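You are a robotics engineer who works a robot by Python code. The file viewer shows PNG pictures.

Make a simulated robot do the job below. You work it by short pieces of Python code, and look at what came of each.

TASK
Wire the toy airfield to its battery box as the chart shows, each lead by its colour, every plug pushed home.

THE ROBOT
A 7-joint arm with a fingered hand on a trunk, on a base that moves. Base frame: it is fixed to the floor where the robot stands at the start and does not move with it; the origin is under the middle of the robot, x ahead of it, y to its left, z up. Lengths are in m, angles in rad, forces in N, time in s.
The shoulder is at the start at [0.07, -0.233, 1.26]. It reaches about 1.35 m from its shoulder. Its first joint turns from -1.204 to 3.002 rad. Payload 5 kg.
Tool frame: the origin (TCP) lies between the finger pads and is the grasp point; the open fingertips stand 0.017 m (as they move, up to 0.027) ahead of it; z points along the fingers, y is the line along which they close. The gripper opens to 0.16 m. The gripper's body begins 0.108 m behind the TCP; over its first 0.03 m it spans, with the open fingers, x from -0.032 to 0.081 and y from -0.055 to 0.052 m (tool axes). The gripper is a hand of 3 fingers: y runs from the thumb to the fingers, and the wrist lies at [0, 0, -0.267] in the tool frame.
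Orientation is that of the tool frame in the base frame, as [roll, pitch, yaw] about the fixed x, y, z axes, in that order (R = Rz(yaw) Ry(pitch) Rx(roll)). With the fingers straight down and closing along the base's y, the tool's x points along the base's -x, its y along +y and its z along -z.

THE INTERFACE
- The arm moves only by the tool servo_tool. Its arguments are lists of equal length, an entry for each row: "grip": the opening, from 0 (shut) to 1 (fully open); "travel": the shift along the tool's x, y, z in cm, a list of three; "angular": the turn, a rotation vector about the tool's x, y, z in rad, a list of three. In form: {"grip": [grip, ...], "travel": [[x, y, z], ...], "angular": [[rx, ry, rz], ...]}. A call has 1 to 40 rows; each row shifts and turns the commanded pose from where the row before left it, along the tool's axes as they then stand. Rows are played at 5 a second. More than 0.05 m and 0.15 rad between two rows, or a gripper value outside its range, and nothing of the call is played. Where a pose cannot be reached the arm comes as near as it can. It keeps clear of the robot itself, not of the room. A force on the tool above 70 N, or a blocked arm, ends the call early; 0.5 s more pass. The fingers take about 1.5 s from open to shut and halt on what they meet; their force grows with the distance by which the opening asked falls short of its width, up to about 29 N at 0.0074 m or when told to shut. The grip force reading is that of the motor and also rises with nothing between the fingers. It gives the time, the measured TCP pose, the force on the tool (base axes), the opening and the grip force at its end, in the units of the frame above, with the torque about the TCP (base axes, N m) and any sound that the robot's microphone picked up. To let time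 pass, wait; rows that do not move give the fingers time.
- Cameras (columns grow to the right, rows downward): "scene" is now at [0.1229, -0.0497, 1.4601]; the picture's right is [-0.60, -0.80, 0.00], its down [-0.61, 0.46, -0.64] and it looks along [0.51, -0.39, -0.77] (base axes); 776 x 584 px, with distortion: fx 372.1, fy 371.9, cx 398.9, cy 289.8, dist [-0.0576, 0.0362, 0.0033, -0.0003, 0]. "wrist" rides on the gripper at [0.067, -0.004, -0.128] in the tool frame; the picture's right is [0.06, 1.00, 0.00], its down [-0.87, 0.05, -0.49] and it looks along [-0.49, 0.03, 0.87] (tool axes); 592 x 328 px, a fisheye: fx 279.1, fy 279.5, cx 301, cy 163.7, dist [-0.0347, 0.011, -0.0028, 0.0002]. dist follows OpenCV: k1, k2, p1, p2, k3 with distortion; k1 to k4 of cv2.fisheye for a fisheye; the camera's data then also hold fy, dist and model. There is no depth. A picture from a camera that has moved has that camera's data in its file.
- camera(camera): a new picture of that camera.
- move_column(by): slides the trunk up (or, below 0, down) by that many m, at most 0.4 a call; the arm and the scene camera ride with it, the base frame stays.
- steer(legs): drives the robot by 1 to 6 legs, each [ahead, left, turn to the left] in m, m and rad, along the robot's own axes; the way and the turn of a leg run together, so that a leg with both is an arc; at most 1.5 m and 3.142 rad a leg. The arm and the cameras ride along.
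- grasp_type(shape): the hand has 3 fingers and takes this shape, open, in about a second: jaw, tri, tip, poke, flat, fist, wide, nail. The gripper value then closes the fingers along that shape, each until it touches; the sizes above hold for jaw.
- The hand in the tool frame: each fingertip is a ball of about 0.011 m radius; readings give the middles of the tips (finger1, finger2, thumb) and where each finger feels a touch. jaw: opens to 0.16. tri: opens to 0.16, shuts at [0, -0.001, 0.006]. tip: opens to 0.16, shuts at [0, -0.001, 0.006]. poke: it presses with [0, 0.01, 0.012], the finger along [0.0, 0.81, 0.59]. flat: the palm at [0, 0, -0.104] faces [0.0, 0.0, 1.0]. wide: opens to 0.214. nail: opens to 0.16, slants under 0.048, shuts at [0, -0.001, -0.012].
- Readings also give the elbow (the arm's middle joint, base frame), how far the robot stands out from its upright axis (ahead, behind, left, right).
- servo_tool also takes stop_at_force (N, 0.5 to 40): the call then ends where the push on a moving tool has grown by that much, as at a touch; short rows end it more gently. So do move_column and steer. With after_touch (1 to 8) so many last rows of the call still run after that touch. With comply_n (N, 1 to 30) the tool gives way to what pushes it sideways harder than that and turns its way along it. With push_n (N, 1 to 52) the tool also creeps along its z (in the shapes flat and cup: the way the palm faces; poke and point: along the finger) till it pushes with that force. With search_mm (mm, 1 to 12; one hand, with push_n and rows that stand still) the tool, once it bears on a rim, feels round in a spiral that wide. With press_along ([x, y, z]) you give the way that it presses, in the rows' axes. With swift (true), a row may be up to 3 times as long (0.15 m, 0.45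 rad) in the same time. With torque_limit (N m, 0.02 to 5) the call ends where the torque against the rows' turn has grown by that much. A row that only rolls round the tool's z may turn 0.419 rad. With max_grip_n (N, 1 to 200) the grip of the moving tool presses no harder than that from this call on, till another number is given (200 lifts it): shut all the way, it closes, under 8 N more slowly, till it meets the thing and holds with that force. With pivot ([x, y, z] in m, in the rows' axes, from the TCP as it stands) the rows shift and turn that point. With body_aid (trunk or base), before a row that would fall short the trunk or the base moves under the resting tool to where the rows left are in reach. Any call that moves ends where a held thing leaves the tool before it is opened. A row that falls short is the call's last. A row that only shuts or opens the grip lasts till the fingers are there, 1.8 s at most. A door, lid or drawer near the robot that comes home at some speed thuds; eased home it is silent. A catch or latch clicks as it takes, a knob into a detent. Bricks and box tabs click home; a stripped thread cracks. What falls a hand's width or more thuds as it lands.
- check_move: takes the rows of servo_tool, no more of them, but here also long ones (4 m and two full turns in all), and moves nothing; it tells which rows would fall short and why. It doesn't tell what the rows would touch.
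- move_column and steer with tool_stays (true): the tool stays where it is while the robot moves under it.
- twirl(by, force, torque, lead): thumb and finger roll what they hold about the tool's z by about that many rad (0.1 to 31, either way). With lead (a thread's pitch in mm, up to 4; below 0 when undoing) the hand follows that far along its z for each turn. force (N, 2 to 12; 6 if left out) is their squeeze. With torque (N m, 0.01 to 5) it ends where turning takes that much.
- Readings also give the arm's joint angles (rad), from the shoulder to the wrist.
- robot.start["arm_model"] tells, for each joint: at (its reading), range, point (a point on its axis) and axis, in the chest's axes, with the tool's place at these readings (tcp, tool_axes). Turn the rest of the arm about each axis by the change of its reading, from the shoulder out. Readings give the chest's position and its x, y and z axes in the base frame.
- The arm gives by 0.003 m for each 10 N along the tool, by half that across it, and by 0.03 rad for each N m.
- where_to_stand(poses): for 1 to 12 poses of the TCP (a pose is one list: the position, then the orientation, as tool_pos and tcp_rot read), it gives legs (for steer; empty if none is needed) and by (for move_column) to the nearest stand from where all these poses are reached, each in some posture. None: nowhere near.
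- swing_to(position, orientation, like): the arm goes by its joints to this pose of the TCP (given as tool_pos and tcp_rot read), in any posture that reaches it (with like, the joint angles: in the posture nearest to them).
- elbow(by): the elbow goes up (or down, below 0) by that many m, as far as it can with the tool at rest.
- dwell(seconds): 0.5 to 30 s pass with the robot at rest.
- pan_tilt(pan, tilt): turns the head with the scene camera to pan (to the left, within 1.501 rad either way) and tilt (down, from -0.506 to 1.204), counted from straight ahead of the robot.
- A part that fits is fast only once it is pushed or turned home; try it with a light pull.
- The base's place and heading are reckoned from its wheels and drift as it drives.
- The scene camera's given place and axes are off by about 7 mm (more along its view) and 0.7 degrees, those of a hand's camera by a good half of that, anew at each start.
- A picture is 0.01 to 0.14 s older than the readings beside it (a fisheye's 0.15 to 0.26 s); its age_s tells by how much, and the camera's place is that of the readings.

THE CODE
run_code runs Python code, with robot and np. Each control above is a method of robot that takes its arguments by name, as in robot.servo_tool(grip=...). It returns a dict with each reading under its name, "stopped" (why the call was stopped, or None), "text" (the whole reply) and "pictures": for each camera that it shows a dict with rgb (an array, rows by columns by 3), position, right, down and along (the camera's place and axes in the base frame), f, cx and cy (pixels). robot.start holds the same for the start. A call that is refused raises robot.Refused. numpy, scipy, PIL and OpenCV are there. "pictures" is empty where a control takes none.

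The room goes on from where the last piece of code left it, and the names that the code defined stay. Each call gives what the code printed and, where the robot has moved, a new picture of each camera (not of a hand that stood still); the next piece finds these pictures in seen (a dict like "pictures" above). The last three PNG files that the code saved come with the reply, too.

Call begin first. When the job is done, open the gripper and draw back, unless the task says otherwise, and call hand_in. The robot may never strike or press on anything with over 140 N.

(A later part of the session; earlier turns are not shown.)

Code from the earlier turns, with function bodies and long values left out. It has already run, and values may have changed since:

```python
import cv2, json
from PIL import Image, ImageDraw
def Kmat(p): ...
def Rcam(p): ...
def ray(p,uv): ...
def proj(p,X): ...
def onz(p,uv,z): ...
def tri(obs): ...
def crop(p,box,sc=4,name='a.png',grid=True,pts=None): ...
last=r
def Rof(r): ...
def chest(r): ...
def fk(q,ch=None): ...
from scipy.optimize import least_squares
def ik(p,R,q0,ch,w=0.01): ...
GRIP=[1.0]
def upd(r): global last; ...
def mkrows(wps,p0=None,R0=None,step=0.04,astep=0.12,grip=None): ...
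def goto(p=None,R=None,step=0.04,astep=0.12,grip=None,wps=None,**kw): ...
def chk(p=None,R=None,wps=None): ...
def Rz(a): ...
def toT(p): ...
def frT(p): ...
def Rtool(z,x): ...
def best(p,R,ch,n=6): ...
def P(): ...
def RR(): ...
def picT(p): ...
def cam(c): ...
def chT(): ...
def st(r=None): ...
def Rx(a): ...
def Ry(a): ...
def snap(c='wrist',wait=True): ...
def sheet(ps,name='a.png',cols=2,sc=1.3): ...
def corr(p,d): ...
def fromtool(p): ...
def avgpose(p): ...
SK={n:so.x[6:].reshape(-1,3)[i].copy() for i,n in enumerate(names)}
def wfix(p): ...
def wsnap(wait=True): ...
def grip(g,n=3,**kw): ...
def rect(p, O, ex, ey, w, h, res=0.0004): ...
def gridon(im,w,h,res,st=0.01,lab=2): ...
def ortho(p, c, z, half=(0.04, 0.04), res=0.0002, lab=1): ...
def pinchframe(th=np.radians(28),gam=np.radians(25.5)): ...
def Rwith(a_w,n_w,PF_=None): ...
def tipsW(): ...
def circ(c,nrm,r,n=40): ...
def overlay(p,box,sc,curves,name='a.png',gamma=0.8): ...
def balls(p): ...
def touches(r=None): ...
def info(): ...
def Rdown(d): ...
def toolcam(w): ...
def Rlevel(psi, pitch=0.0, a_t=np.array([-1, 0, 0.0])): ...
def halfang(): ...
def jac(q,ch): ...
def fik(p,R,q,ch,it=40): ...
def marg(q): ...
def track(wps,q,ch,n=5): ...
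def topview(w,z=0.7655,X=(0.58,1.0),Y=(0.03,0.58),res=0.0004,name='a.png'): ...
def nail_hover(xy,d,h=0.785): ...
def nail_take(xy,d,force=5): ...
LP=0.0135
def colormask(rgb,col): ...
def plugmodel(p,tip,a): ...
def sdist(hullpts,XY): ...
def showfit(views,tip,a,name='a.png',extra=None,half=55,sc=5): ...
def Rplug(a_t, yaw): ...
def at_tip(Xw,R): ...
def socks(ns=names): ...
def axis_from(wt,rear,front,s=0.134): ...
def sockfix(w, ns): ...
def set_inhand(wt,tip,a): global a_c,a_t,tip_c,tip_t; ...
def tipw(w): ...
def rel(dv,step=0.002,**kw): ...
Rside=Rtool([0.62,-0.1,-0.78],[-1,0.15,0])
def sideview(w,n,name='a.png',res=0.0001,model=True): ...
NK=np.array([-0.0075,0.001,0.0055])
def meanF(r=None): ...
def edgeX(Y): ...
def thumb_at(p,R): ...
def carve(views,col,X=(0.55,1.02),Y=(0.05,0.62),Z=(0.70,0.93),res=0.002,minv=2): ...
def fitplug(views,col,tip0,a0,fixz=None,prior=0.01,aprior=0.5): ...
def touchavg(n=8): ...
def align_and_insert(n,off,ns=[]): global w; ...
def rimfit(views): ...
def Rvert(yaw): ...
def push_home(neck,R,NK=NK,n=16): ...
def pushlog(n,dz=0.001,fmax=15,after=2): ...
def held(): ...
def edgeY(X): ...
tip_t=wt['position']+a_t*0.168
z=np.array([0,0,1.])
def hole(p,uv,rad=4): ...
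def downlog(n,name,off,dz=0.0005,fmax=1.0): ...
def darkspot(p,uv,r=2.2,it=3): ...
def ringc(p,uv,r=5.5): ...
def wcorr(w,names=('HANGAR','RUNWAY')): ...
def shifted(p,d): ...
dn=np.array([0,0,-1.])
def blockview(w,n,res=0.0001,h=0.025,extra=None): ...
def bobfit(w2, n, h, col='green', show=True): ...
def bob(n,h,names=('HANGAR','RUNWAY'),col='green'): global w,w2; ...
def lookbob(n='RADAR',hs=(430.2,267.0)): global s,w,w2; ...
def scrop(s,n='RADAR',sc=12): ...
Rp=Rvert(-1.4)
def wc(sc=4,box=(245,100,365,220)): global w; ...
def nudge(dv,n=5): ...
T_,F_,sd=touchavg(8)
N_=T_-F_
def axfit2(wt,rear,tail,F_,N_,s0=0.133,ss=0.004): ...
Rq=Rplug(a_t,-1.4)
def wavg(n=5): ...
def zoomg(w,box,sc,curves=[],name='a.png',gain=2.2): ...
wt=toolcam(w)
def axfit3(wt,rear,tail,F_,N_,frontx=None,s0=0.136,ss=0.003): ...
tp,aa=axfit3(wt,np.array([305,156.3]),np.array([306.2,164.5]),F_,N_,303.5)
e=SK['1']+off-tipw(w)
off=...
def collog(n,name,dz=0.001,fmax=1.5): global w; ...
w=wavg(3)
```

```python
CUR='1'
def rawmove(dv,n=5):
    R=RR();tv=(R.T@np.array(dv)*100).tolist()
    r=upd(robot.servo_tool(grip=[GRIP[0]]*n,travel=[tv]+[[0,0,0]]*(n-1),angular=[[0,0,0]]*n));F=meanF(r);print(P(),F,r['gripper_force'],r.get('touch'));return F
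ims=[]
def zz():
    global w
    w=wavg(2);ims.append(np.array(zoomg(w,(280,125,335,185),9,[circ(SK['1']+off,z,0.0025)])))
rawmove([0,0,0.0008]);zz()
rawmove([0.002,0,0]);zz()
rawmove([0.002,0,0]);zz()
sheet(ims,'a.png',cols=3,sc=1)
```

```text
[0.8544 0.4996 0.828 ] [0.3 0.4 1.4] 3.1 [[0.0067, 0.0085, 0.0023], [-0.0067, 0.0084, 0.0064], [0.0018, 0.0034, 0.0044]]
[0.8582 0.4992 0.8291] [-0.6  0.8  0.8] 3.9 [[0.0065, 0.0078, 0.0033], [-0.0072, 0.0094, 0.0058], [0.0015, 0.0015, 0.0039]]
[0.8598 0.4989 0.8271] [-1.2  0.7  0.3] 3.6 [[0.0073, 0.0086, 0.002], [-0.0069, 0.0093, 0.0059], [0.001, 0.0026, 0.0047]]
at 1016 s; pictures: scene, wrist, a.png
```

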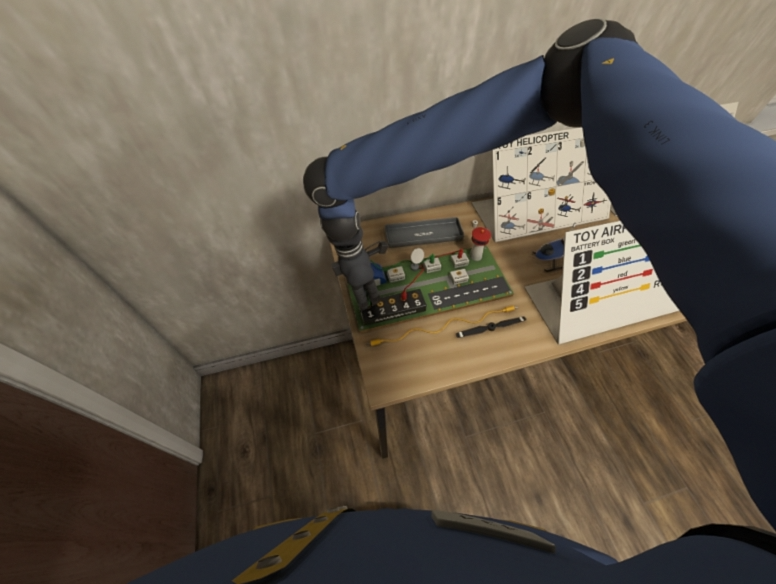

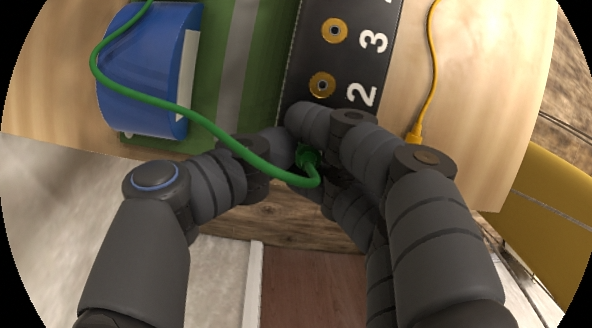

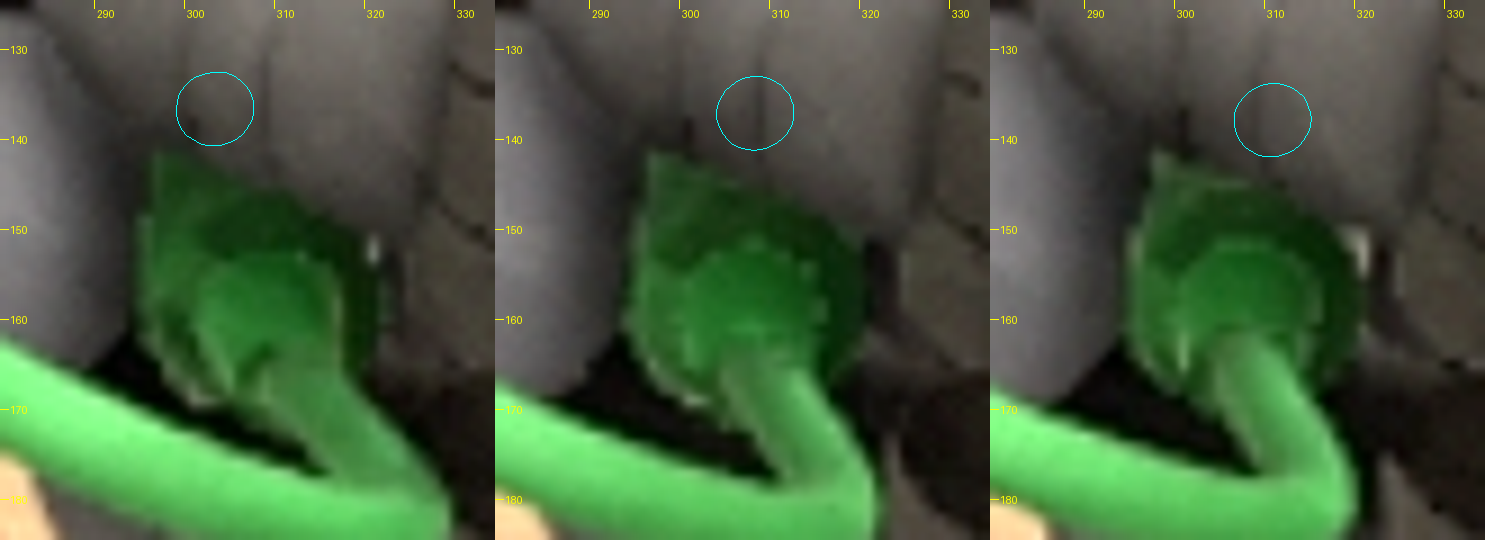

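```python
rawmove([-0.0028,0.0005,0]);ims=[];zz()
R=RR();dv=lambda d:(R.T@np.array(d)*100).tolist()
r=upd(robot.servo_tool(grip=[0,0,0.05,0.06,0.06,0.06,0.06],travel=[dv([0,0,-0.001]),dv([0,0,-0.0015]),dv([0,0,-0.0015]),dv([0,0,-0.0005]),[0,0,0],[0,0,0],[0,0,0]],angular=[[0,0,0]]*7));GRIP[0]=0.06;info();print(meanF());zz()
grip(0.2,n=4);w=wsnap();info()
sheet(ims,'b.png',cols=2,sc=1)
overlay(w,(250,100,370,220),7,plugmodel(w,SK['1']+off+[0,0,-0.003],dn),'a.png',gamma=0.6)
```

```text
[0.8577 0.5004 0.8279] [0.5 0.7 1. ] 3.3 [[0.0067, 0.0096, 0.0023], [-0.0075, 0.0087, 0.0062], [0.0, 0.0024, 0.0054]]
t 1019.7 p [0.8567 0.5    0.8233] F [-0.1  1.3 -0.5] op 0.0088 gf 0.0 tips [[0.0151, 0.0166, 0.0066], [-0.0148, 0.0184, 0.0072], [0.0, -0.017, 0.0054]] touch [[0.0075, 0.0145, 0.0056], [-0.0063, 0.0134, 0.0079], None] h [0.0594 0.0555 0.057 ] {}
[1.3 0.3 0.5]
t 1022.9 p [0.857  0.5    0.8233] F [-0.  -0.2  0.2] op 0.0314 gf 0.1 tips [[0.0155, 0.0261, 0.006], [-0.0153, 0.027, 0.0057], [0.0, -0.0276, 0.0051]] touch None h [0.0606 0.0574 0.0567] {}
at 1023 s; pictures: scene, wrist, b.png, a.png
```

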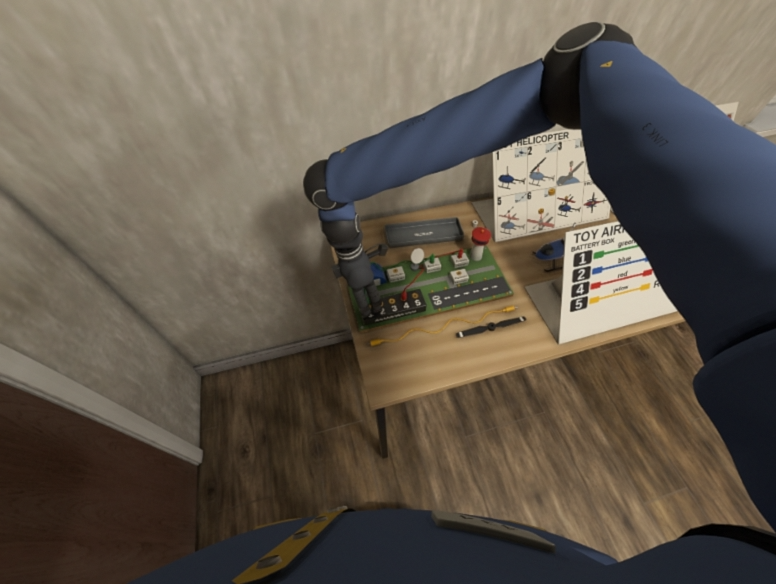

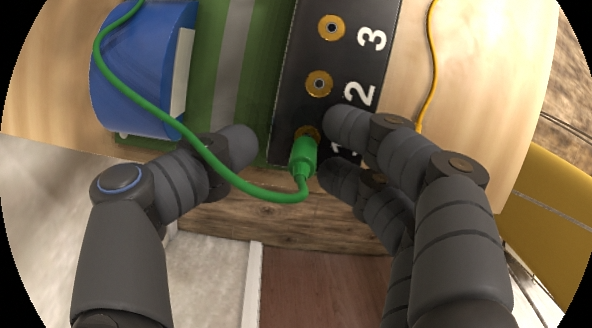

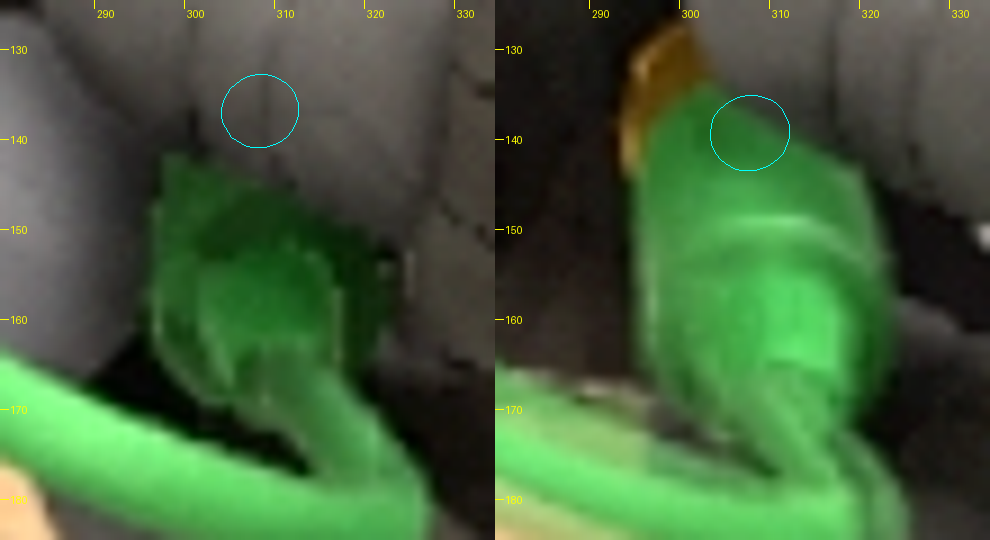

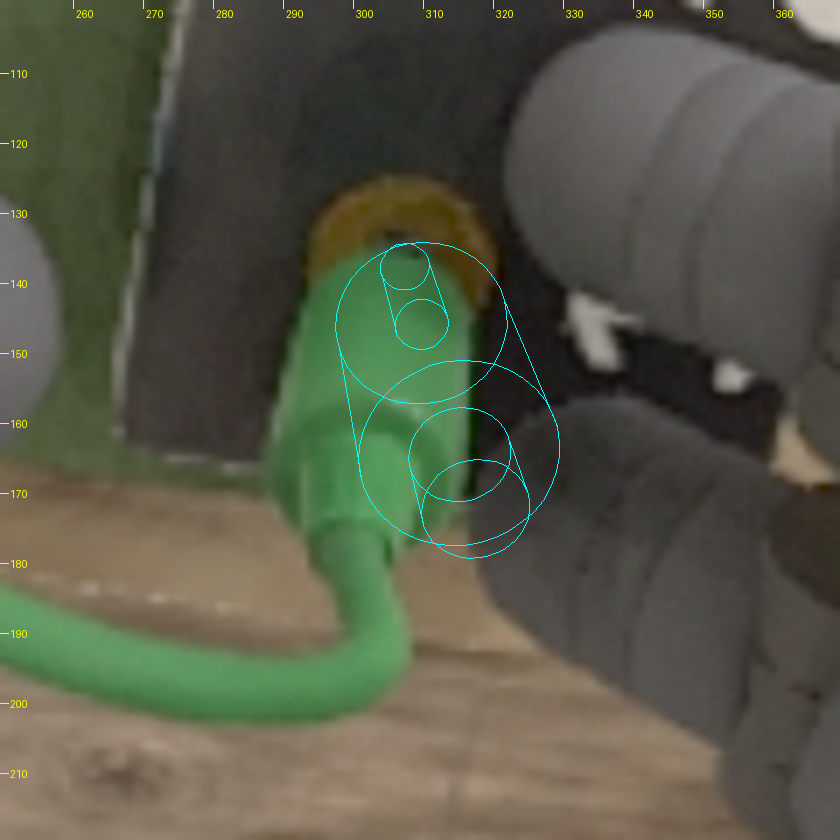

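```python
def standing(w,holeW,rear,L=0.0345):
    d=ray(w,np.array(rear,float));o=w['position']-holeW;b=o@d;t=-b-np.sqrt(b*b-(o@o-L*L));A=w['position']+d*t
    a=(holeW-A)/L;return A,a,t
off=sockfix(w,['2','3'])
A,a1,t=standing(w,SK['1']+off,(301.5,171));print(A-SK['1']-off,a1,t)
wD=w
goto(P()+[0,0,0.02],Rp,step=0.003,astep=0.02,stop_at_force=2);w=wavg(2);off=sockfix(w,['2','3'])
overlay(w,(250,100,370,220),7,plugmodel(w,A+a1*0.0375,a1)+[circ(SK['1']+off,z,0.0072)],'a.png',gamma=0.6);info()
```

```text
offsets [[0.0012, -0.0001, 0.0], [0.001, 0.0001, 0.0]]
[0.0047 0.0049 0.0338] [-0.1356 -0.1407 -0.9807] 0.12658549506106387
offsets [[0.0019, -0.0001, 0.0], [0.0018, 0.0001, 0.0]]
t 1025.2 p [0.8573 0.5    0.8426] F [ 0.7 -0.2  0.4] op 0.0314 gf 0.0 tips [[0.0155, 0.0261, 0.006], [-0.0153, 0.027, 0.0057], [0.0, -0.0276, 0.0051]] touch None h [0.0768 0.0771 0.0773] {}
at 1025 s; pictures: scene, wrist, a.png
```

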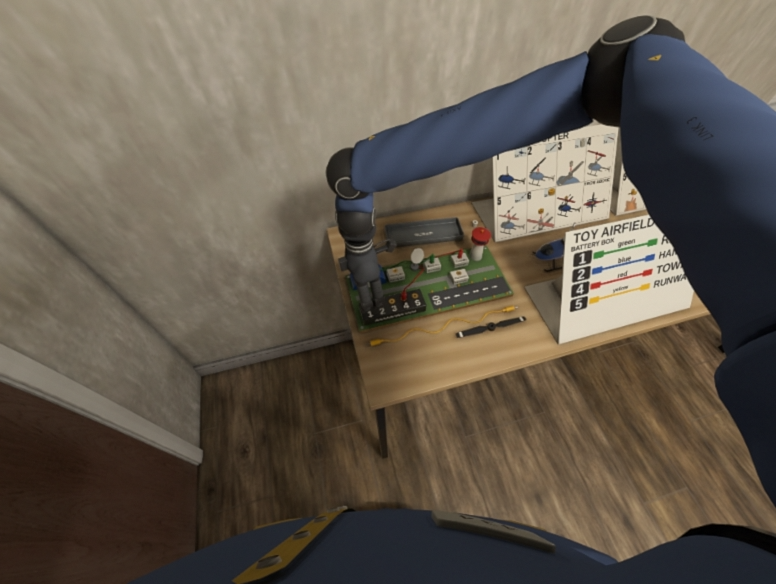

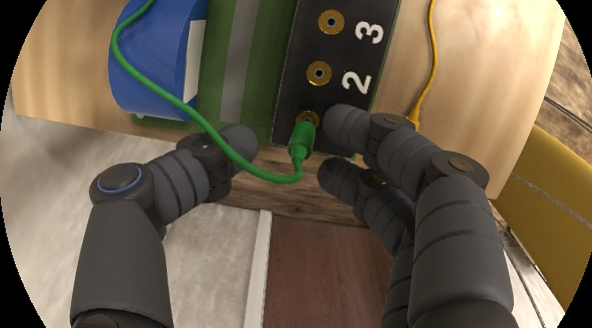

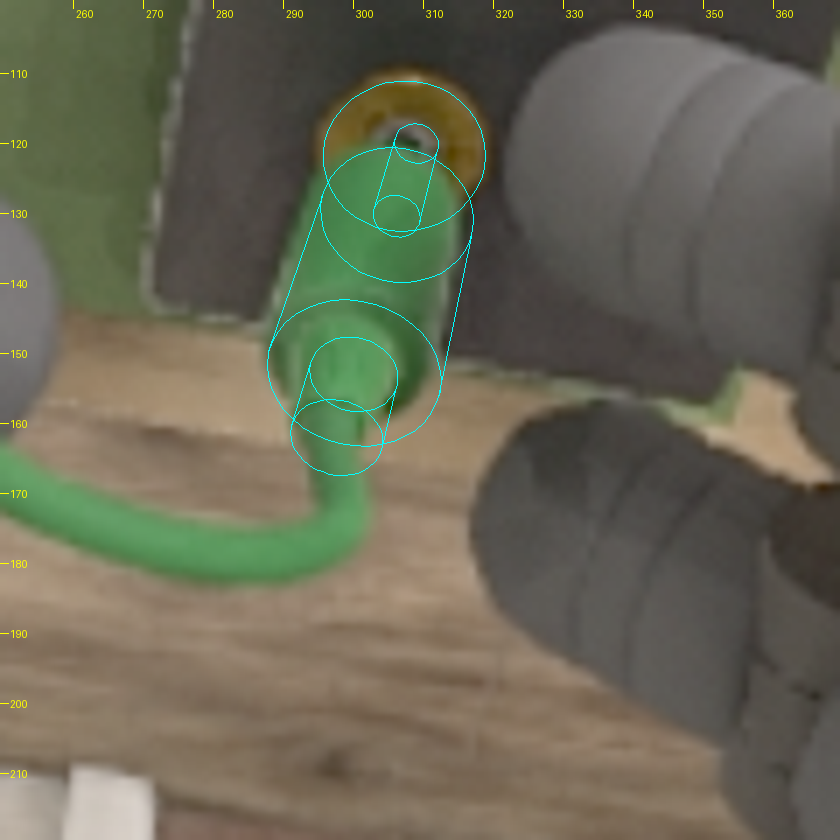

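```python
A,a1,t=standing(w,SK['1']+off,(300,150));top=A-a1*0.0085;print(top-SK['1']-off,a1,t)
nk=top+[0,-0.0005,-0.002]
goto(nk-Rp@NK,Rp,step=0.003,stop_at_force=2);upd(robot.dwell(seconds=0.5));print(P()+RR()@NK-nk)
ims=[]
def wc(sc=4,box=(245,100,365,220)):
    global w
    w=wsnap();ims.append(np.array(overlay(w,box,sc,[circ(SK[CUR],z,0.0025)],'a.png',gamma=0.6)))
grip(0.11,max_grip_n=3);wc();grip(0.06,max_grip_n=3);wc();info()
sheet(ims,'a.png',cols=3,sc=1)
```

```text
[0.0055 0.0037 0.0425] [-0.1282 -0.0868 -0.9879] 0.14330136166575205
[ 0.0007 -0.0004  0.0007]
t 1031.2 p [0.8559 0.4925 0.8478] F [0.7 0.7 0.4] op 0.0117 gf 0.1 tips [[0.0151, 0.0148, 0.0059], [-0.0158, 0.0163, 0.0063], [-0.0006, -0.0173, 0.0038]] touch None h [0.082  0.0815 0.084 ] {}
at 1031 s; pictures: scene, wrist, a.png
```

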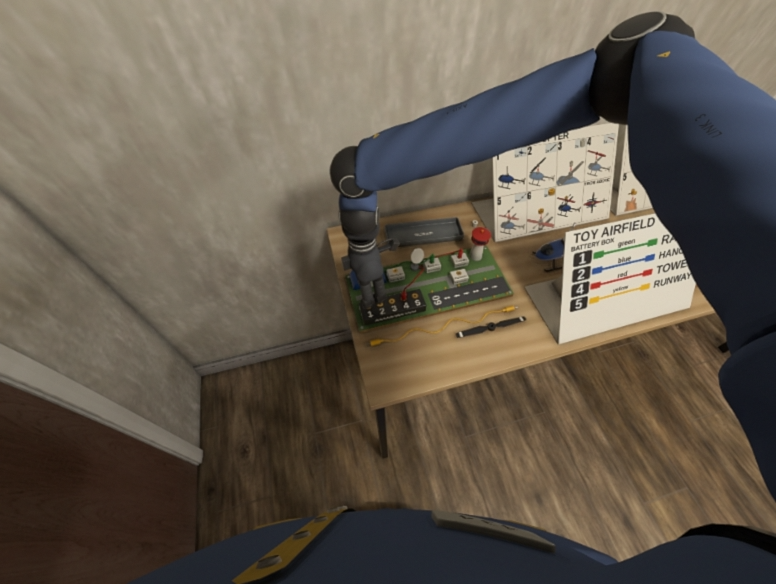

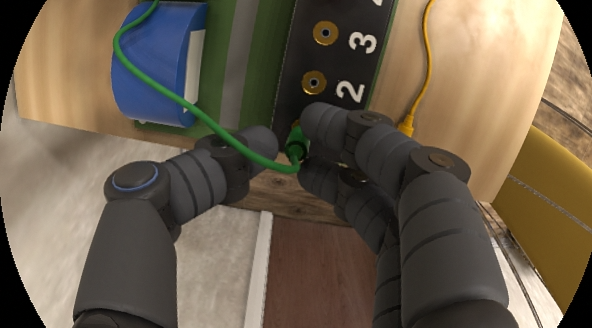

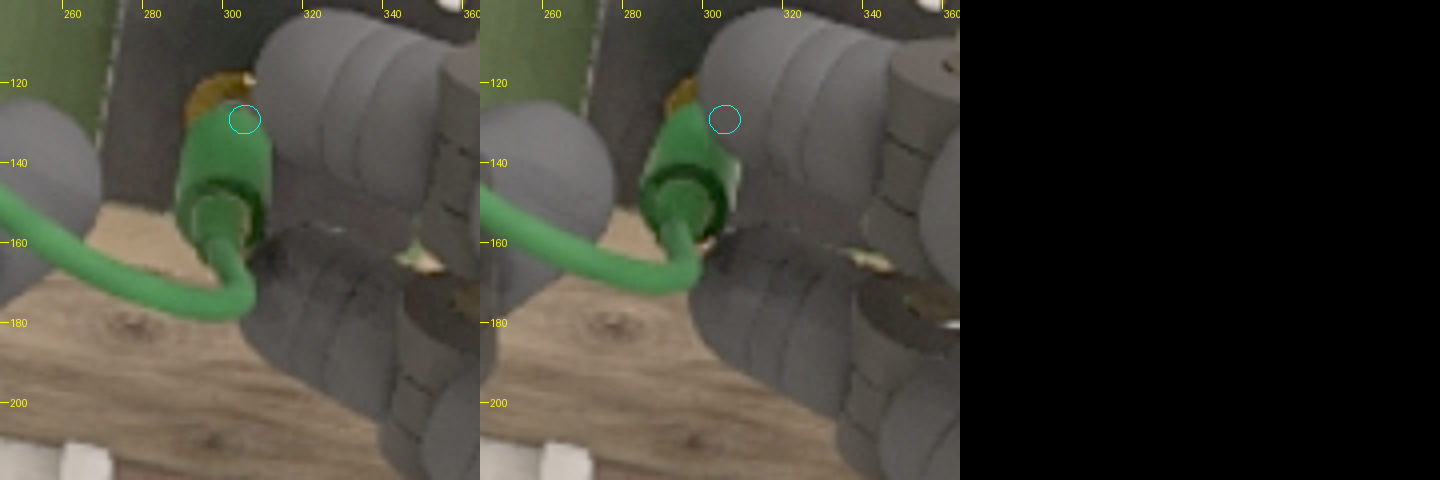

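```python
ims=[];rawmove([-0.0022,-0.0025,-0.0008]);wc()
grip(0.0,n=6,max_grip_n=3);wc();info();print(meanF())
off=sockfix(w,['2','3']);print('upright tail top px',proj(w,SK['1']+off+[0,0,0.043]),P()+RR()@NK-SK['1']-off)
sheet(ims,'a.png',cols=2,sc=1)
```

```text
[0.8534 0.4903 0.8485] [-0.2  0.   0.2] 0.0 None
t 1035.0 p [0.8534 0.4903 0.8486] F [-0.   0.3  0.9] op 0.0002 gf 2.7 tips [[0.0154, 0.0042, 0.0049], [-0.0154, 0.0095, 0.0066], [0.0002, -0.0117, 0.0035]] touch [None, [-0.0061, 0.0058, 0.0109], [-0.0008, -0.0017, 0.0101]] h [0.0838 0.082  0.0851] {}
[ 0.4 -0.1  0.5]
offsets [[0.001, 0.0003, 0.0], [0.0009, 0.0004, 0.0]]
upright tail top px [298.1287 165.7545] [0.0047 0.0002 0.042 ]
at 1035 s; pictures: scene, wrist, a.png
```

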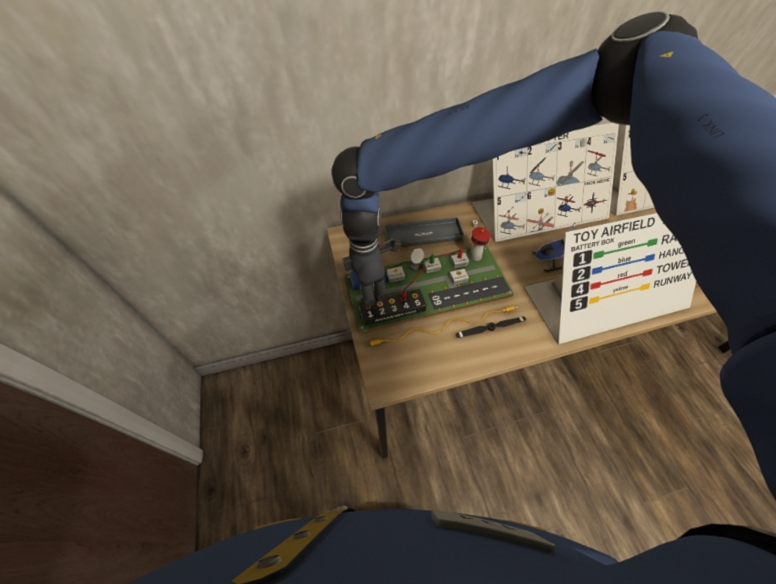

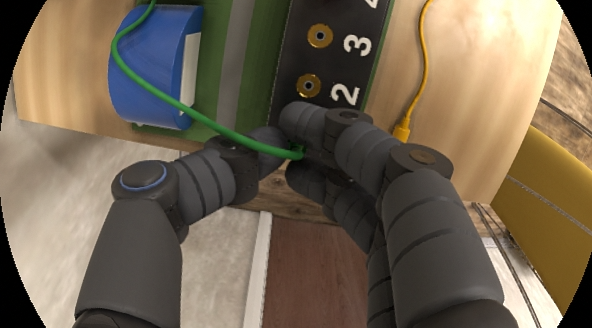

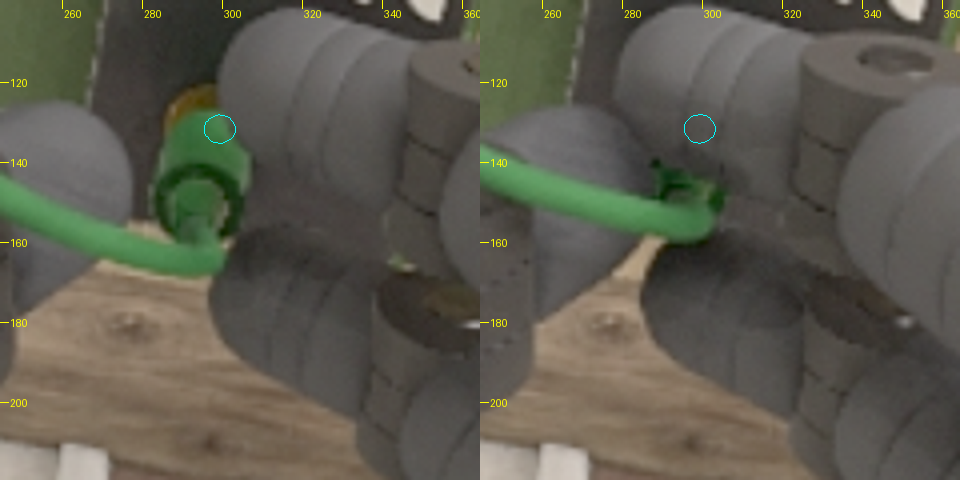

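```python
ims=[];grip(0.14,n=4);wc()
rawmove([-0.001,-0.003,0.0]);rawmove([-0.001,-0.003,0.0]);wc();off=sockfix(w,['2','3']);print('upright tail top px',proj(w,SK['1']+off+[0,0,0.043]),'pinch px',proj(w,P()+RR()@NK))
sheet([cv2.resize(i,None,fx=1.6,fy=1.6,interpolation=cv2.INTER_CUBIC) for i in ims],'a.png',cols=2,sc=1)
```

```text
[0.8515 0.4866 0.8471] [-0.2 -0.2  0. ] 0.0 None
[0.8504 0.4851 0.8463] [0.3 0.4 0.1] 0.1 None
offsets [[0.0011, 0.0006, 0.0], [0.0009, 0.0007, 0.0]]
upright tail top px [292.2505 175.972 ] pinch px [291.6792 163.6553]
at 1040 s; pictures: scene, wrist, a.png
```

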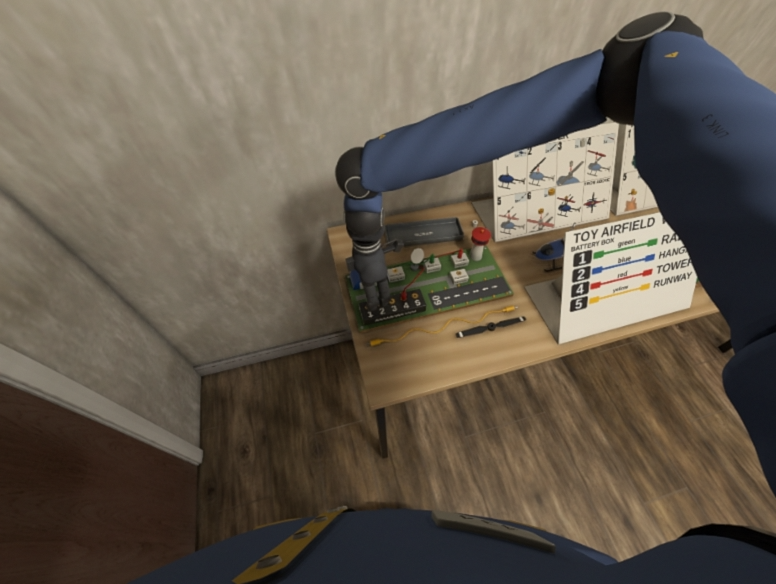

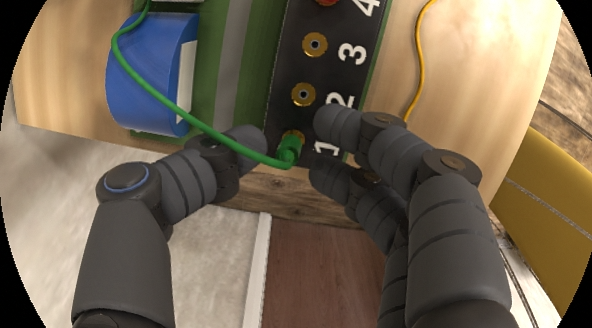

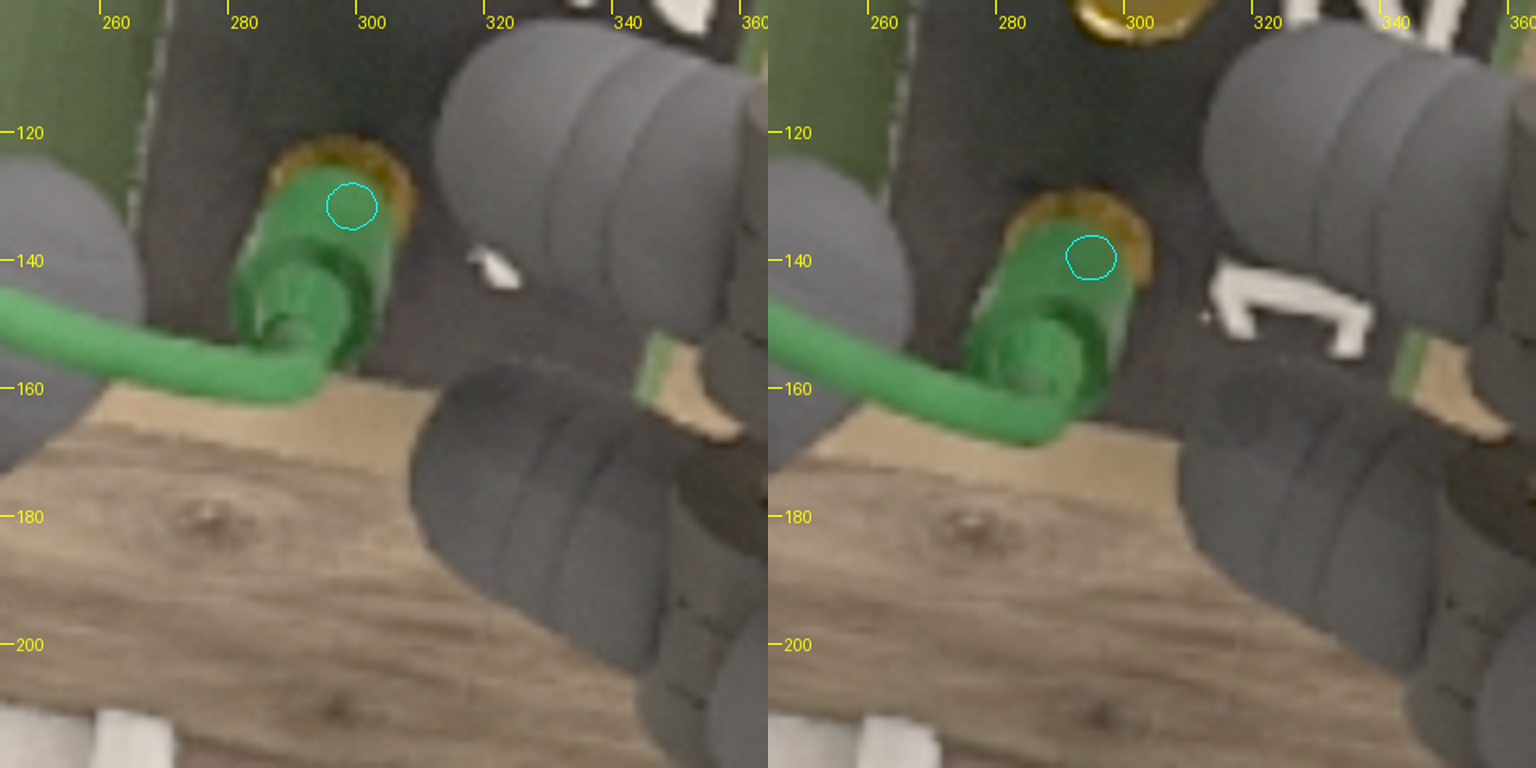

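```python
ims=[];rawmove([0.0014,-0.0016,0.0]);grip(0.07,n=4);wc()
grip(0.0,n=6,max_grip_n=3);wc();info();print(meanF())
off=sockfix(w,['2','3']);print('upright tail top px',proj(w,SK['1']+off+[0,0,0.043]),P()+RR()@NK-SK['1']-off)
sheet([cv2.resize(i,None,fx=1.6,fy=1.6,interpolation=cv2.INTER_CUBIC) for i in ims],'a.png',cols=2,sc=1)
```

```text
[0.8525 0.4823 0.8463] [ 0.1  0.  -0.4] 0.1 None
t 1045.1 p [0.8525 0.4823 0.8463] F [-0.1  0.3  0.5] op 0.0019 gf 3.2 tips [[0.0148, 0.005, 0.0043], [-0.0154, 0.0135, 0.0059], [-0.0009, -0.0126, 0.0043]] touch [None, [-0.0092, 0.0061, 0.0093], [-0.0044, -0.0037, 0.0061]] h [0.0821 0.0804 0.082 ] {}
[-0.1 -0.1  0.1]
offsets [[0.001, -0.0005, 0.0]]
upright tail top px [293.2471 179.1958] [ 0.0037 -0.0069  0.0397]
at 1045 s; pictures: scene, wrist, a.png
```

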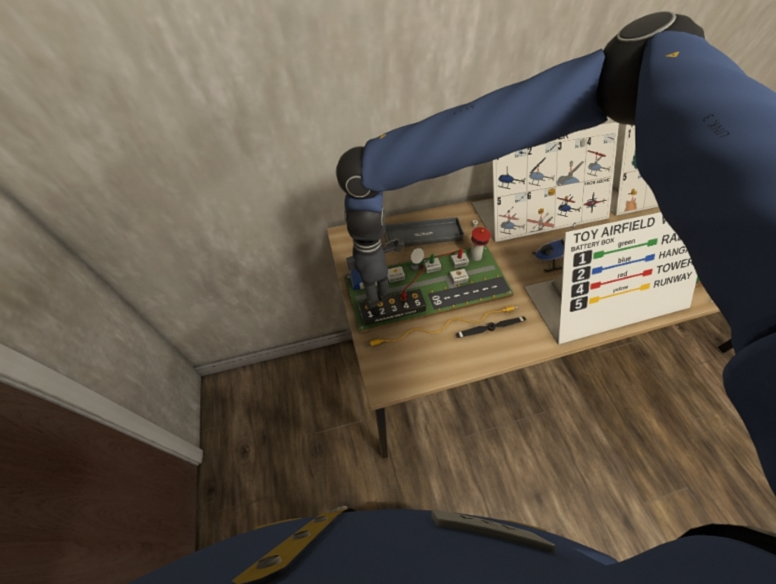

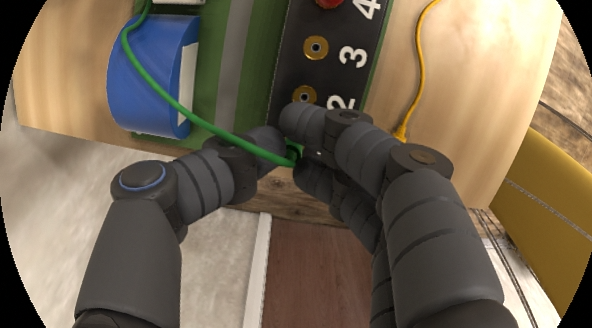

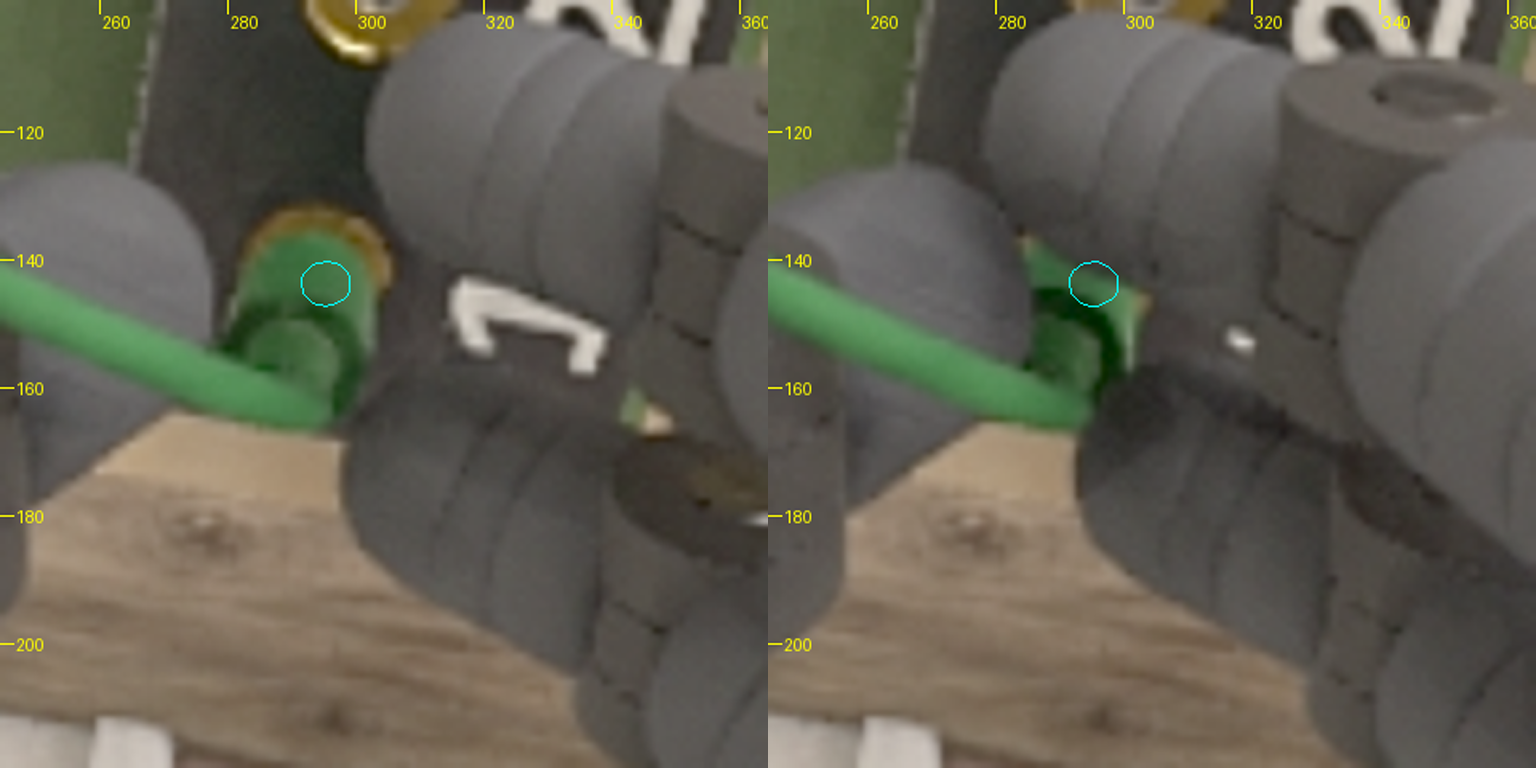

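```python
for k in range(4):
    F=rawmove([-0.0008,0.0019,-0.0001])
    if np.linalg.norm(F)>4: break
ims=[];wc();off=sockfix(w,['2','3']);print('upright tail top px',proj(w,SK['1']+off+[0,0,0.043]),P()+RR()@NK-SK['1']-off)
overlay(w,(255,110,335,190),9,plugmodel(w,SK['1']+off+[0,0,-0.003],dn),'a.png',gamma=0.6)
```

```text
[0.8506 0.4847 0.847 ] [-0.2  0.1  0. ] 2.7 [None, [-0.0104, 0.006, 0.0096], [-0.0038, -0.0038, 0.0075]]
[0.8514 0.4863 0.8473] [ 0.2 -0.1  0.7] 2.5 [None, [-0.0096, 0.0056, 0.0099], [-0.0036, -0.0047, 0.0094]]
[0.8493 0.488  0.8468] [-0.1 -0.2  0.8] 2.4 [None, [-0.0105, 0.0056, 0.0097], [-0.0036, -0.0043, 0.01]]
[0.8488 0.4902 0.8469] [ 0.4 -0.1  0.9] 2.8 [None, [-0.0098, 0.0063, 0.0097], [-0.0036, -0.0045, 0.0106]]
offsets [[0.0007, -0.0005, 0.0], [0.0006, -0.0004, 0.0]]
upright tail top px [290.9435 164.8118] [0.0004 0.0008 0.0403]
at 1050 s; pictures: scene, wrist, a.png
```

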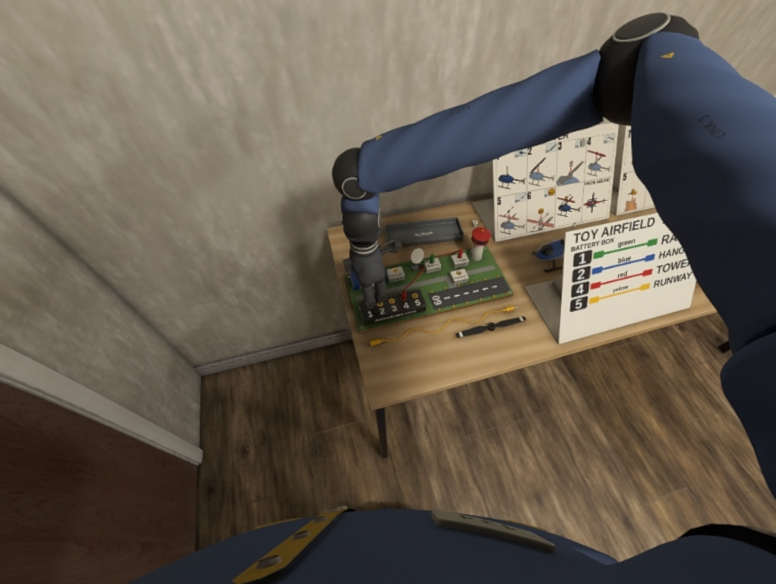

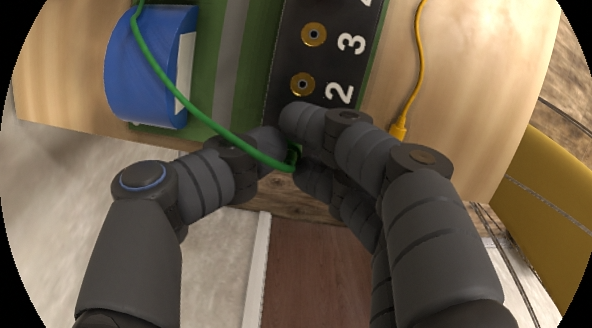

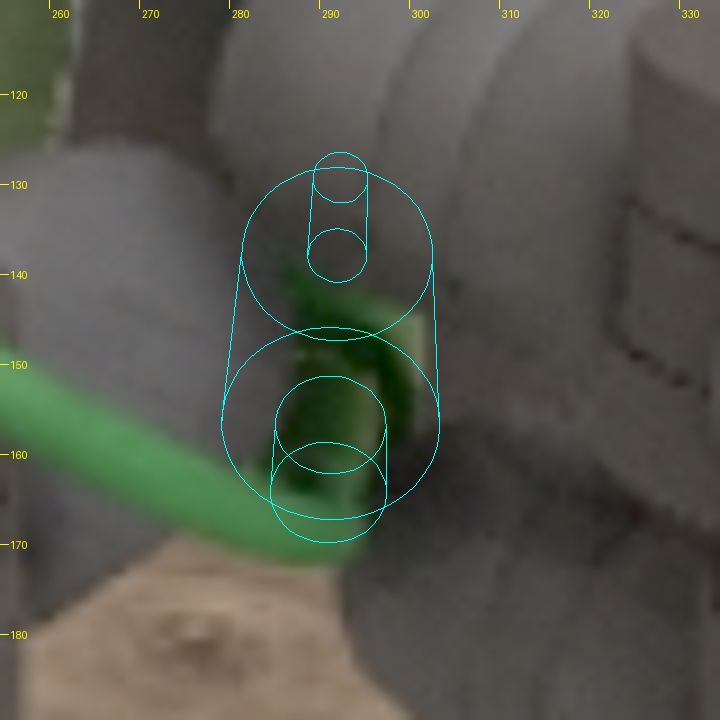

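```python
def pushhome2(n=26,fmax=24,fend=16):
    k=None
    for i in range(n):
        R=RR();tv=(R.T@np.array([0,0,-0.001])*100).tolist()
        r=upd(robot.servo_tool(grip=[GRIP[0]]*4,travel=[tv,[0,0,0],[0,0,0],[0,0,0]],angular=[[0,0,0]]*4))
        F=meanF(r);ex=[l for l in r['text'].split('\n') if 'heard' in l]
        print(i,'z %.4f'%P()[2],'F',F,'gf',r['gripper_force'],r.get('touch'),ex)
        if ex and k is None: k=i
        t=r.get('touch')
        if np.linalg.norm(F)>fmax or r['stopped'] or (k is not None and i>=k+2 and F[2]>fend) or not t or t[1] is None or t[2] is None: break
    return k
rawmove([-0.0004,0.0003,0]);grip(0.0,n=4,max_grip_n=10);print(meanF())
k=pushhome2();info();ims=[];wc(6)
```

```text
[0.8488 0.4901 0.8469] [0.3 0.1 0.8] 3.2 [None, [-0.01, 0.0052, 0.0107], [-0.0043, -0.0046, 0.0111]]
[0.3 0.1 0.4]
0 z 0.8462 F [ 0.1 -0.1  1.7] gf 4.6 [None, [-0.0095, 0.0063, 0.0102], [-0.0023, -0.0045, 0.0091]] []
1 z 0.8453 F [ 0.4 -0.3  3.1] gf 4.7 [None, [-0.0103, 0.006, 0.0096], [-0.0016, -0.0033, 0.009]] []
2 z 0.8434 F [ 0.1 -0.1  2.9] gf 4.8 [None, [-0.0102, 0.0051, 0.0109], [-0.0017, -0.004, 0.0099]] []
3 z 0.8430 F [ 0.5 -0.2  3.2] gf 4.6 [None, [-0.0105, 0.0051, 0.0108], [-0.0021, -0.0039, 0.0096]] []
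4 z 0.8425 F [ 0.3 -0.3  3.2] gf 5.2 [None, [-0.0104, 0.0065, 0.0109], [-0.0023, -0.0037, 0.0099]] []
5 z 0.8419 F [ 0.2 -0.1  4. ] gf 4.6 [None, [-0.0102, 0.0059, 0.0103], [-0.0018, -0.004, 0.0092]] []
6 z 0.8415 F [ 0.3 -0.1  5.2] gf 5.2 [None, [-0.0106, 0.0062, 0.0106], [-0.0018, -0.0047, 0.0088]] []
7 z 0.8414 F [ 0.4 -0.3  6.2] gf 5.1 [None, [-0.0105, 0.0062, 0.0098], [-0.0021, -0.0037, 0.0091]] []
8 z 0.8410 F [ 0.4 -0.2  7. ] gf 4.9 [None, [-0.0092, 0.0063, 0.01], [-0.002, -0.0036, 0.0088]] []
9 z 0.8397 F [-0.1  0.1  7.6] gf 5.0 [None, [-0.0097, 0.0055, 0.0104], [-0.0021, -0.004, 0.0098]] []
10 z 0.8391 F [ 0.8 -0.1  9.3] gf 4.8 [None, [-0.0098, 0.0053, 0.0086], [-0.0019, -0.0037, 0.0084]] []
11 z 0.8388 F [ 0.4 -0.1  9.5] gf 5.3 [None, [-0.0099, 0.0052, 0.009], [-0.0031, -0.0036, 0.0095]] []
12 z 0.8360 F [ 0.8 -0.1  8.2] gf 5.3 [None, [-0.0099, 0.0067, 0.0089], [-0.0018, -0.0037, 0.0089]] []
13 z 0.8354 F [ 0.4 -0.   7.7] gf 5.1 [None, [-0.0099, 0.0065, 0.0104], [-0.002, -0.0047, 0.0087]] ['heard: snap']
14 z 0.8349 F [-0.3 -0.6  8.6] gf 4.9 [None, [-0.0099, 0.0061, 0.0088], [-0.0021, -0.0041, 0.0089]] []
15 z 0.8347 F [ 0.6 -0.2  9.9] gf 5.6 [None, [-0.0095, 0.0068, 0.0088], [-0.0019, -0.0044, 0.0089]] []
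16 z 0.8337 F [ 1.1 -0.5 12. ] gf 4.9 [None, [-0.0101, 0.0063, 0.0094], [-0.0021, -0.0039, 0.0091]] []
17 z 0.8333 F [ 0.2 -0.2 12.5] gf 5.2 [None, [-0.0097, 0.0069, 0.0091], [-0.0011, -0.0035, 0.0077]] []
18 z 0.8335 F [ 0.9 -0.8 14.7] gf 5.5 [None, [-0.0093, 0.0073, 0.0081], [-0.0021, -0.0035, 0.0082]] []
19 z 0.8335 F [ 0.5 -0.7 15.5] gf 5.1 [None, [-0.0102, 0.0075, 0.0075], [-0.0023, -0.0022, 0.0081]] []
20 z 0.8306 F [ 1.4  0.5 14.8] gf 10.2 [None, [-0.0095, 0.0069, 0.0064], [-0.002, -0.0029, 0.0059]] []
21 z 0.8301 F [ 2.   0.7 13.2] gf 9.9 [None, [-0.0097, 0.0069, 0.0058], [-0.0019, -0.0024, 0.004]] []
22 z 0.8276 F [3.1 0.7 9.9] gf 10.4 [None, [-0.0099, 0.0072, 0.0059], [-0.0012, -0.0035, 0.004]] []
23 z 0.8268 F [2.5 1.2 9.5] gf 10.0 [None, [-0.0095, 0.0072, 0.0065], [-0.0017, -0.0032, 0.0044]] []
24 z 0.8253 F [2.8 1.2 9.7] gf 9.9 [None, [-0.0104, 0.0069, 0.0058], [-0.0019, -0.0029, 0.0044]] []
25 z 0.8253 F [2.4 1.4 9.4] gf 9.5 [None, [-0.0097, 0.008, 0.0058], [-0.0015, -0.0024, 0.0042]] []
t 1075.5 p [0.8497 0.4908 0.8253] F [ 2.6  0.7 10.3] op 0.0023 gf 9.5 tips [[0.015, 0.0005, 0.0037], [-0.0157, 0.013, 0.0061], [-0.0001, -0.0116, 0.0031]] touch [None, [-0.0097, 0.008, 0.0058], [-0.0015, -0.0024, 0.0042]] h [0.0616 0.0592 0.0622] {}
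at 1076 s; pictures: scene, wrist, a.png
```

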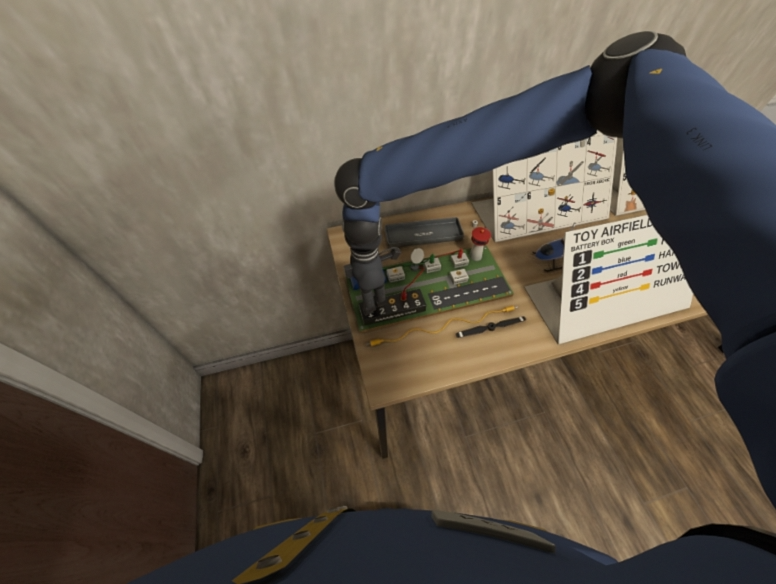

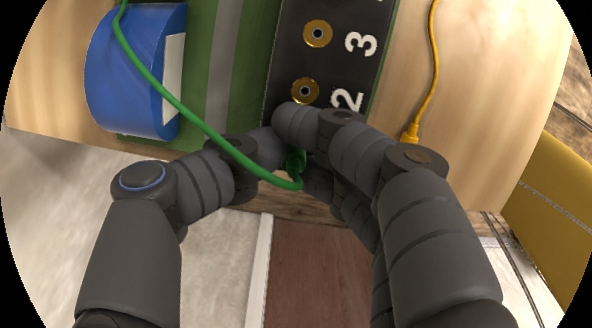

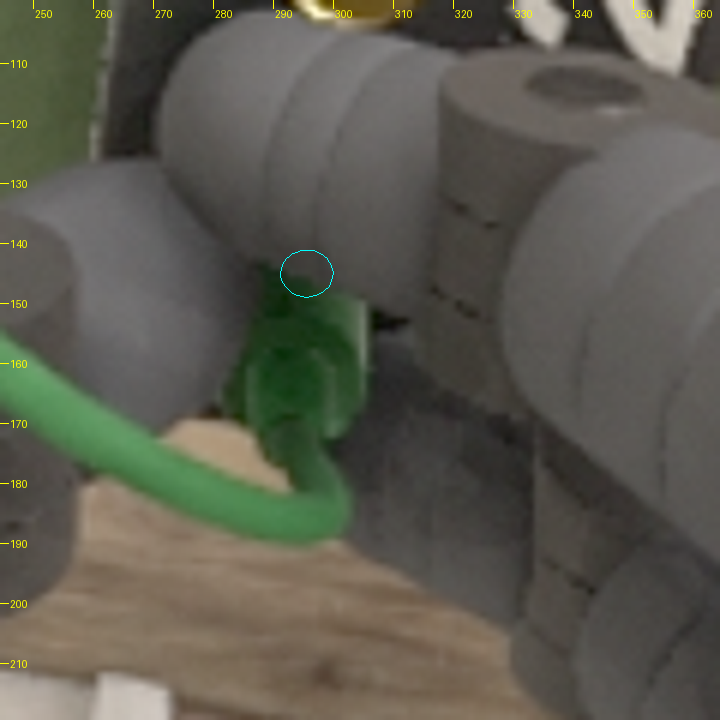

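```python
rawmove([0,0,0.001]);grip(0.2,n=5);rel([0,0,0.015],step=0.003,stop_at_force=3);grip(0.55,n=5);rel([0.005,0.02,0.02],step=0.005,stop_at_force=3);w=wsnap();Image.fromarray(w['rgb']).save('b.png')
rel([0,0,0.05],step=0.01);info()
goto([0.76,0.47,0.90],Rside,step=0.03,astep=0.1);goto([0.775,0.465,0.815],Rside,step=0.01,stop_at_force=3);w=wsnap()
sheet([sideview(w,'1',None),sideview(w,'4',None)],'a.png',cols=2,sc=1)
```

```text
[0.8497 0.4908 0.8253] [2.6 1.  9.4] 9.9 [None, [-0.0106, 0.0074, 0.0069], [-0.0018, -0.0037, 0.0037]]
t 1086.6 p [0.8533 0.5113 0.9063] F [ 0.5 -0.1  0.4] op 0.0876 gf 0.1 tips [[0.015, 0.0542, 0.006], [-0.0145, 0.0537, 0.006], [0.0002, -0.056, 0.0047]] touch None h [0.1403 0.1403 0.1416] {}
at 1095 s; pictures: scene, wrist, b.png, a.png
```

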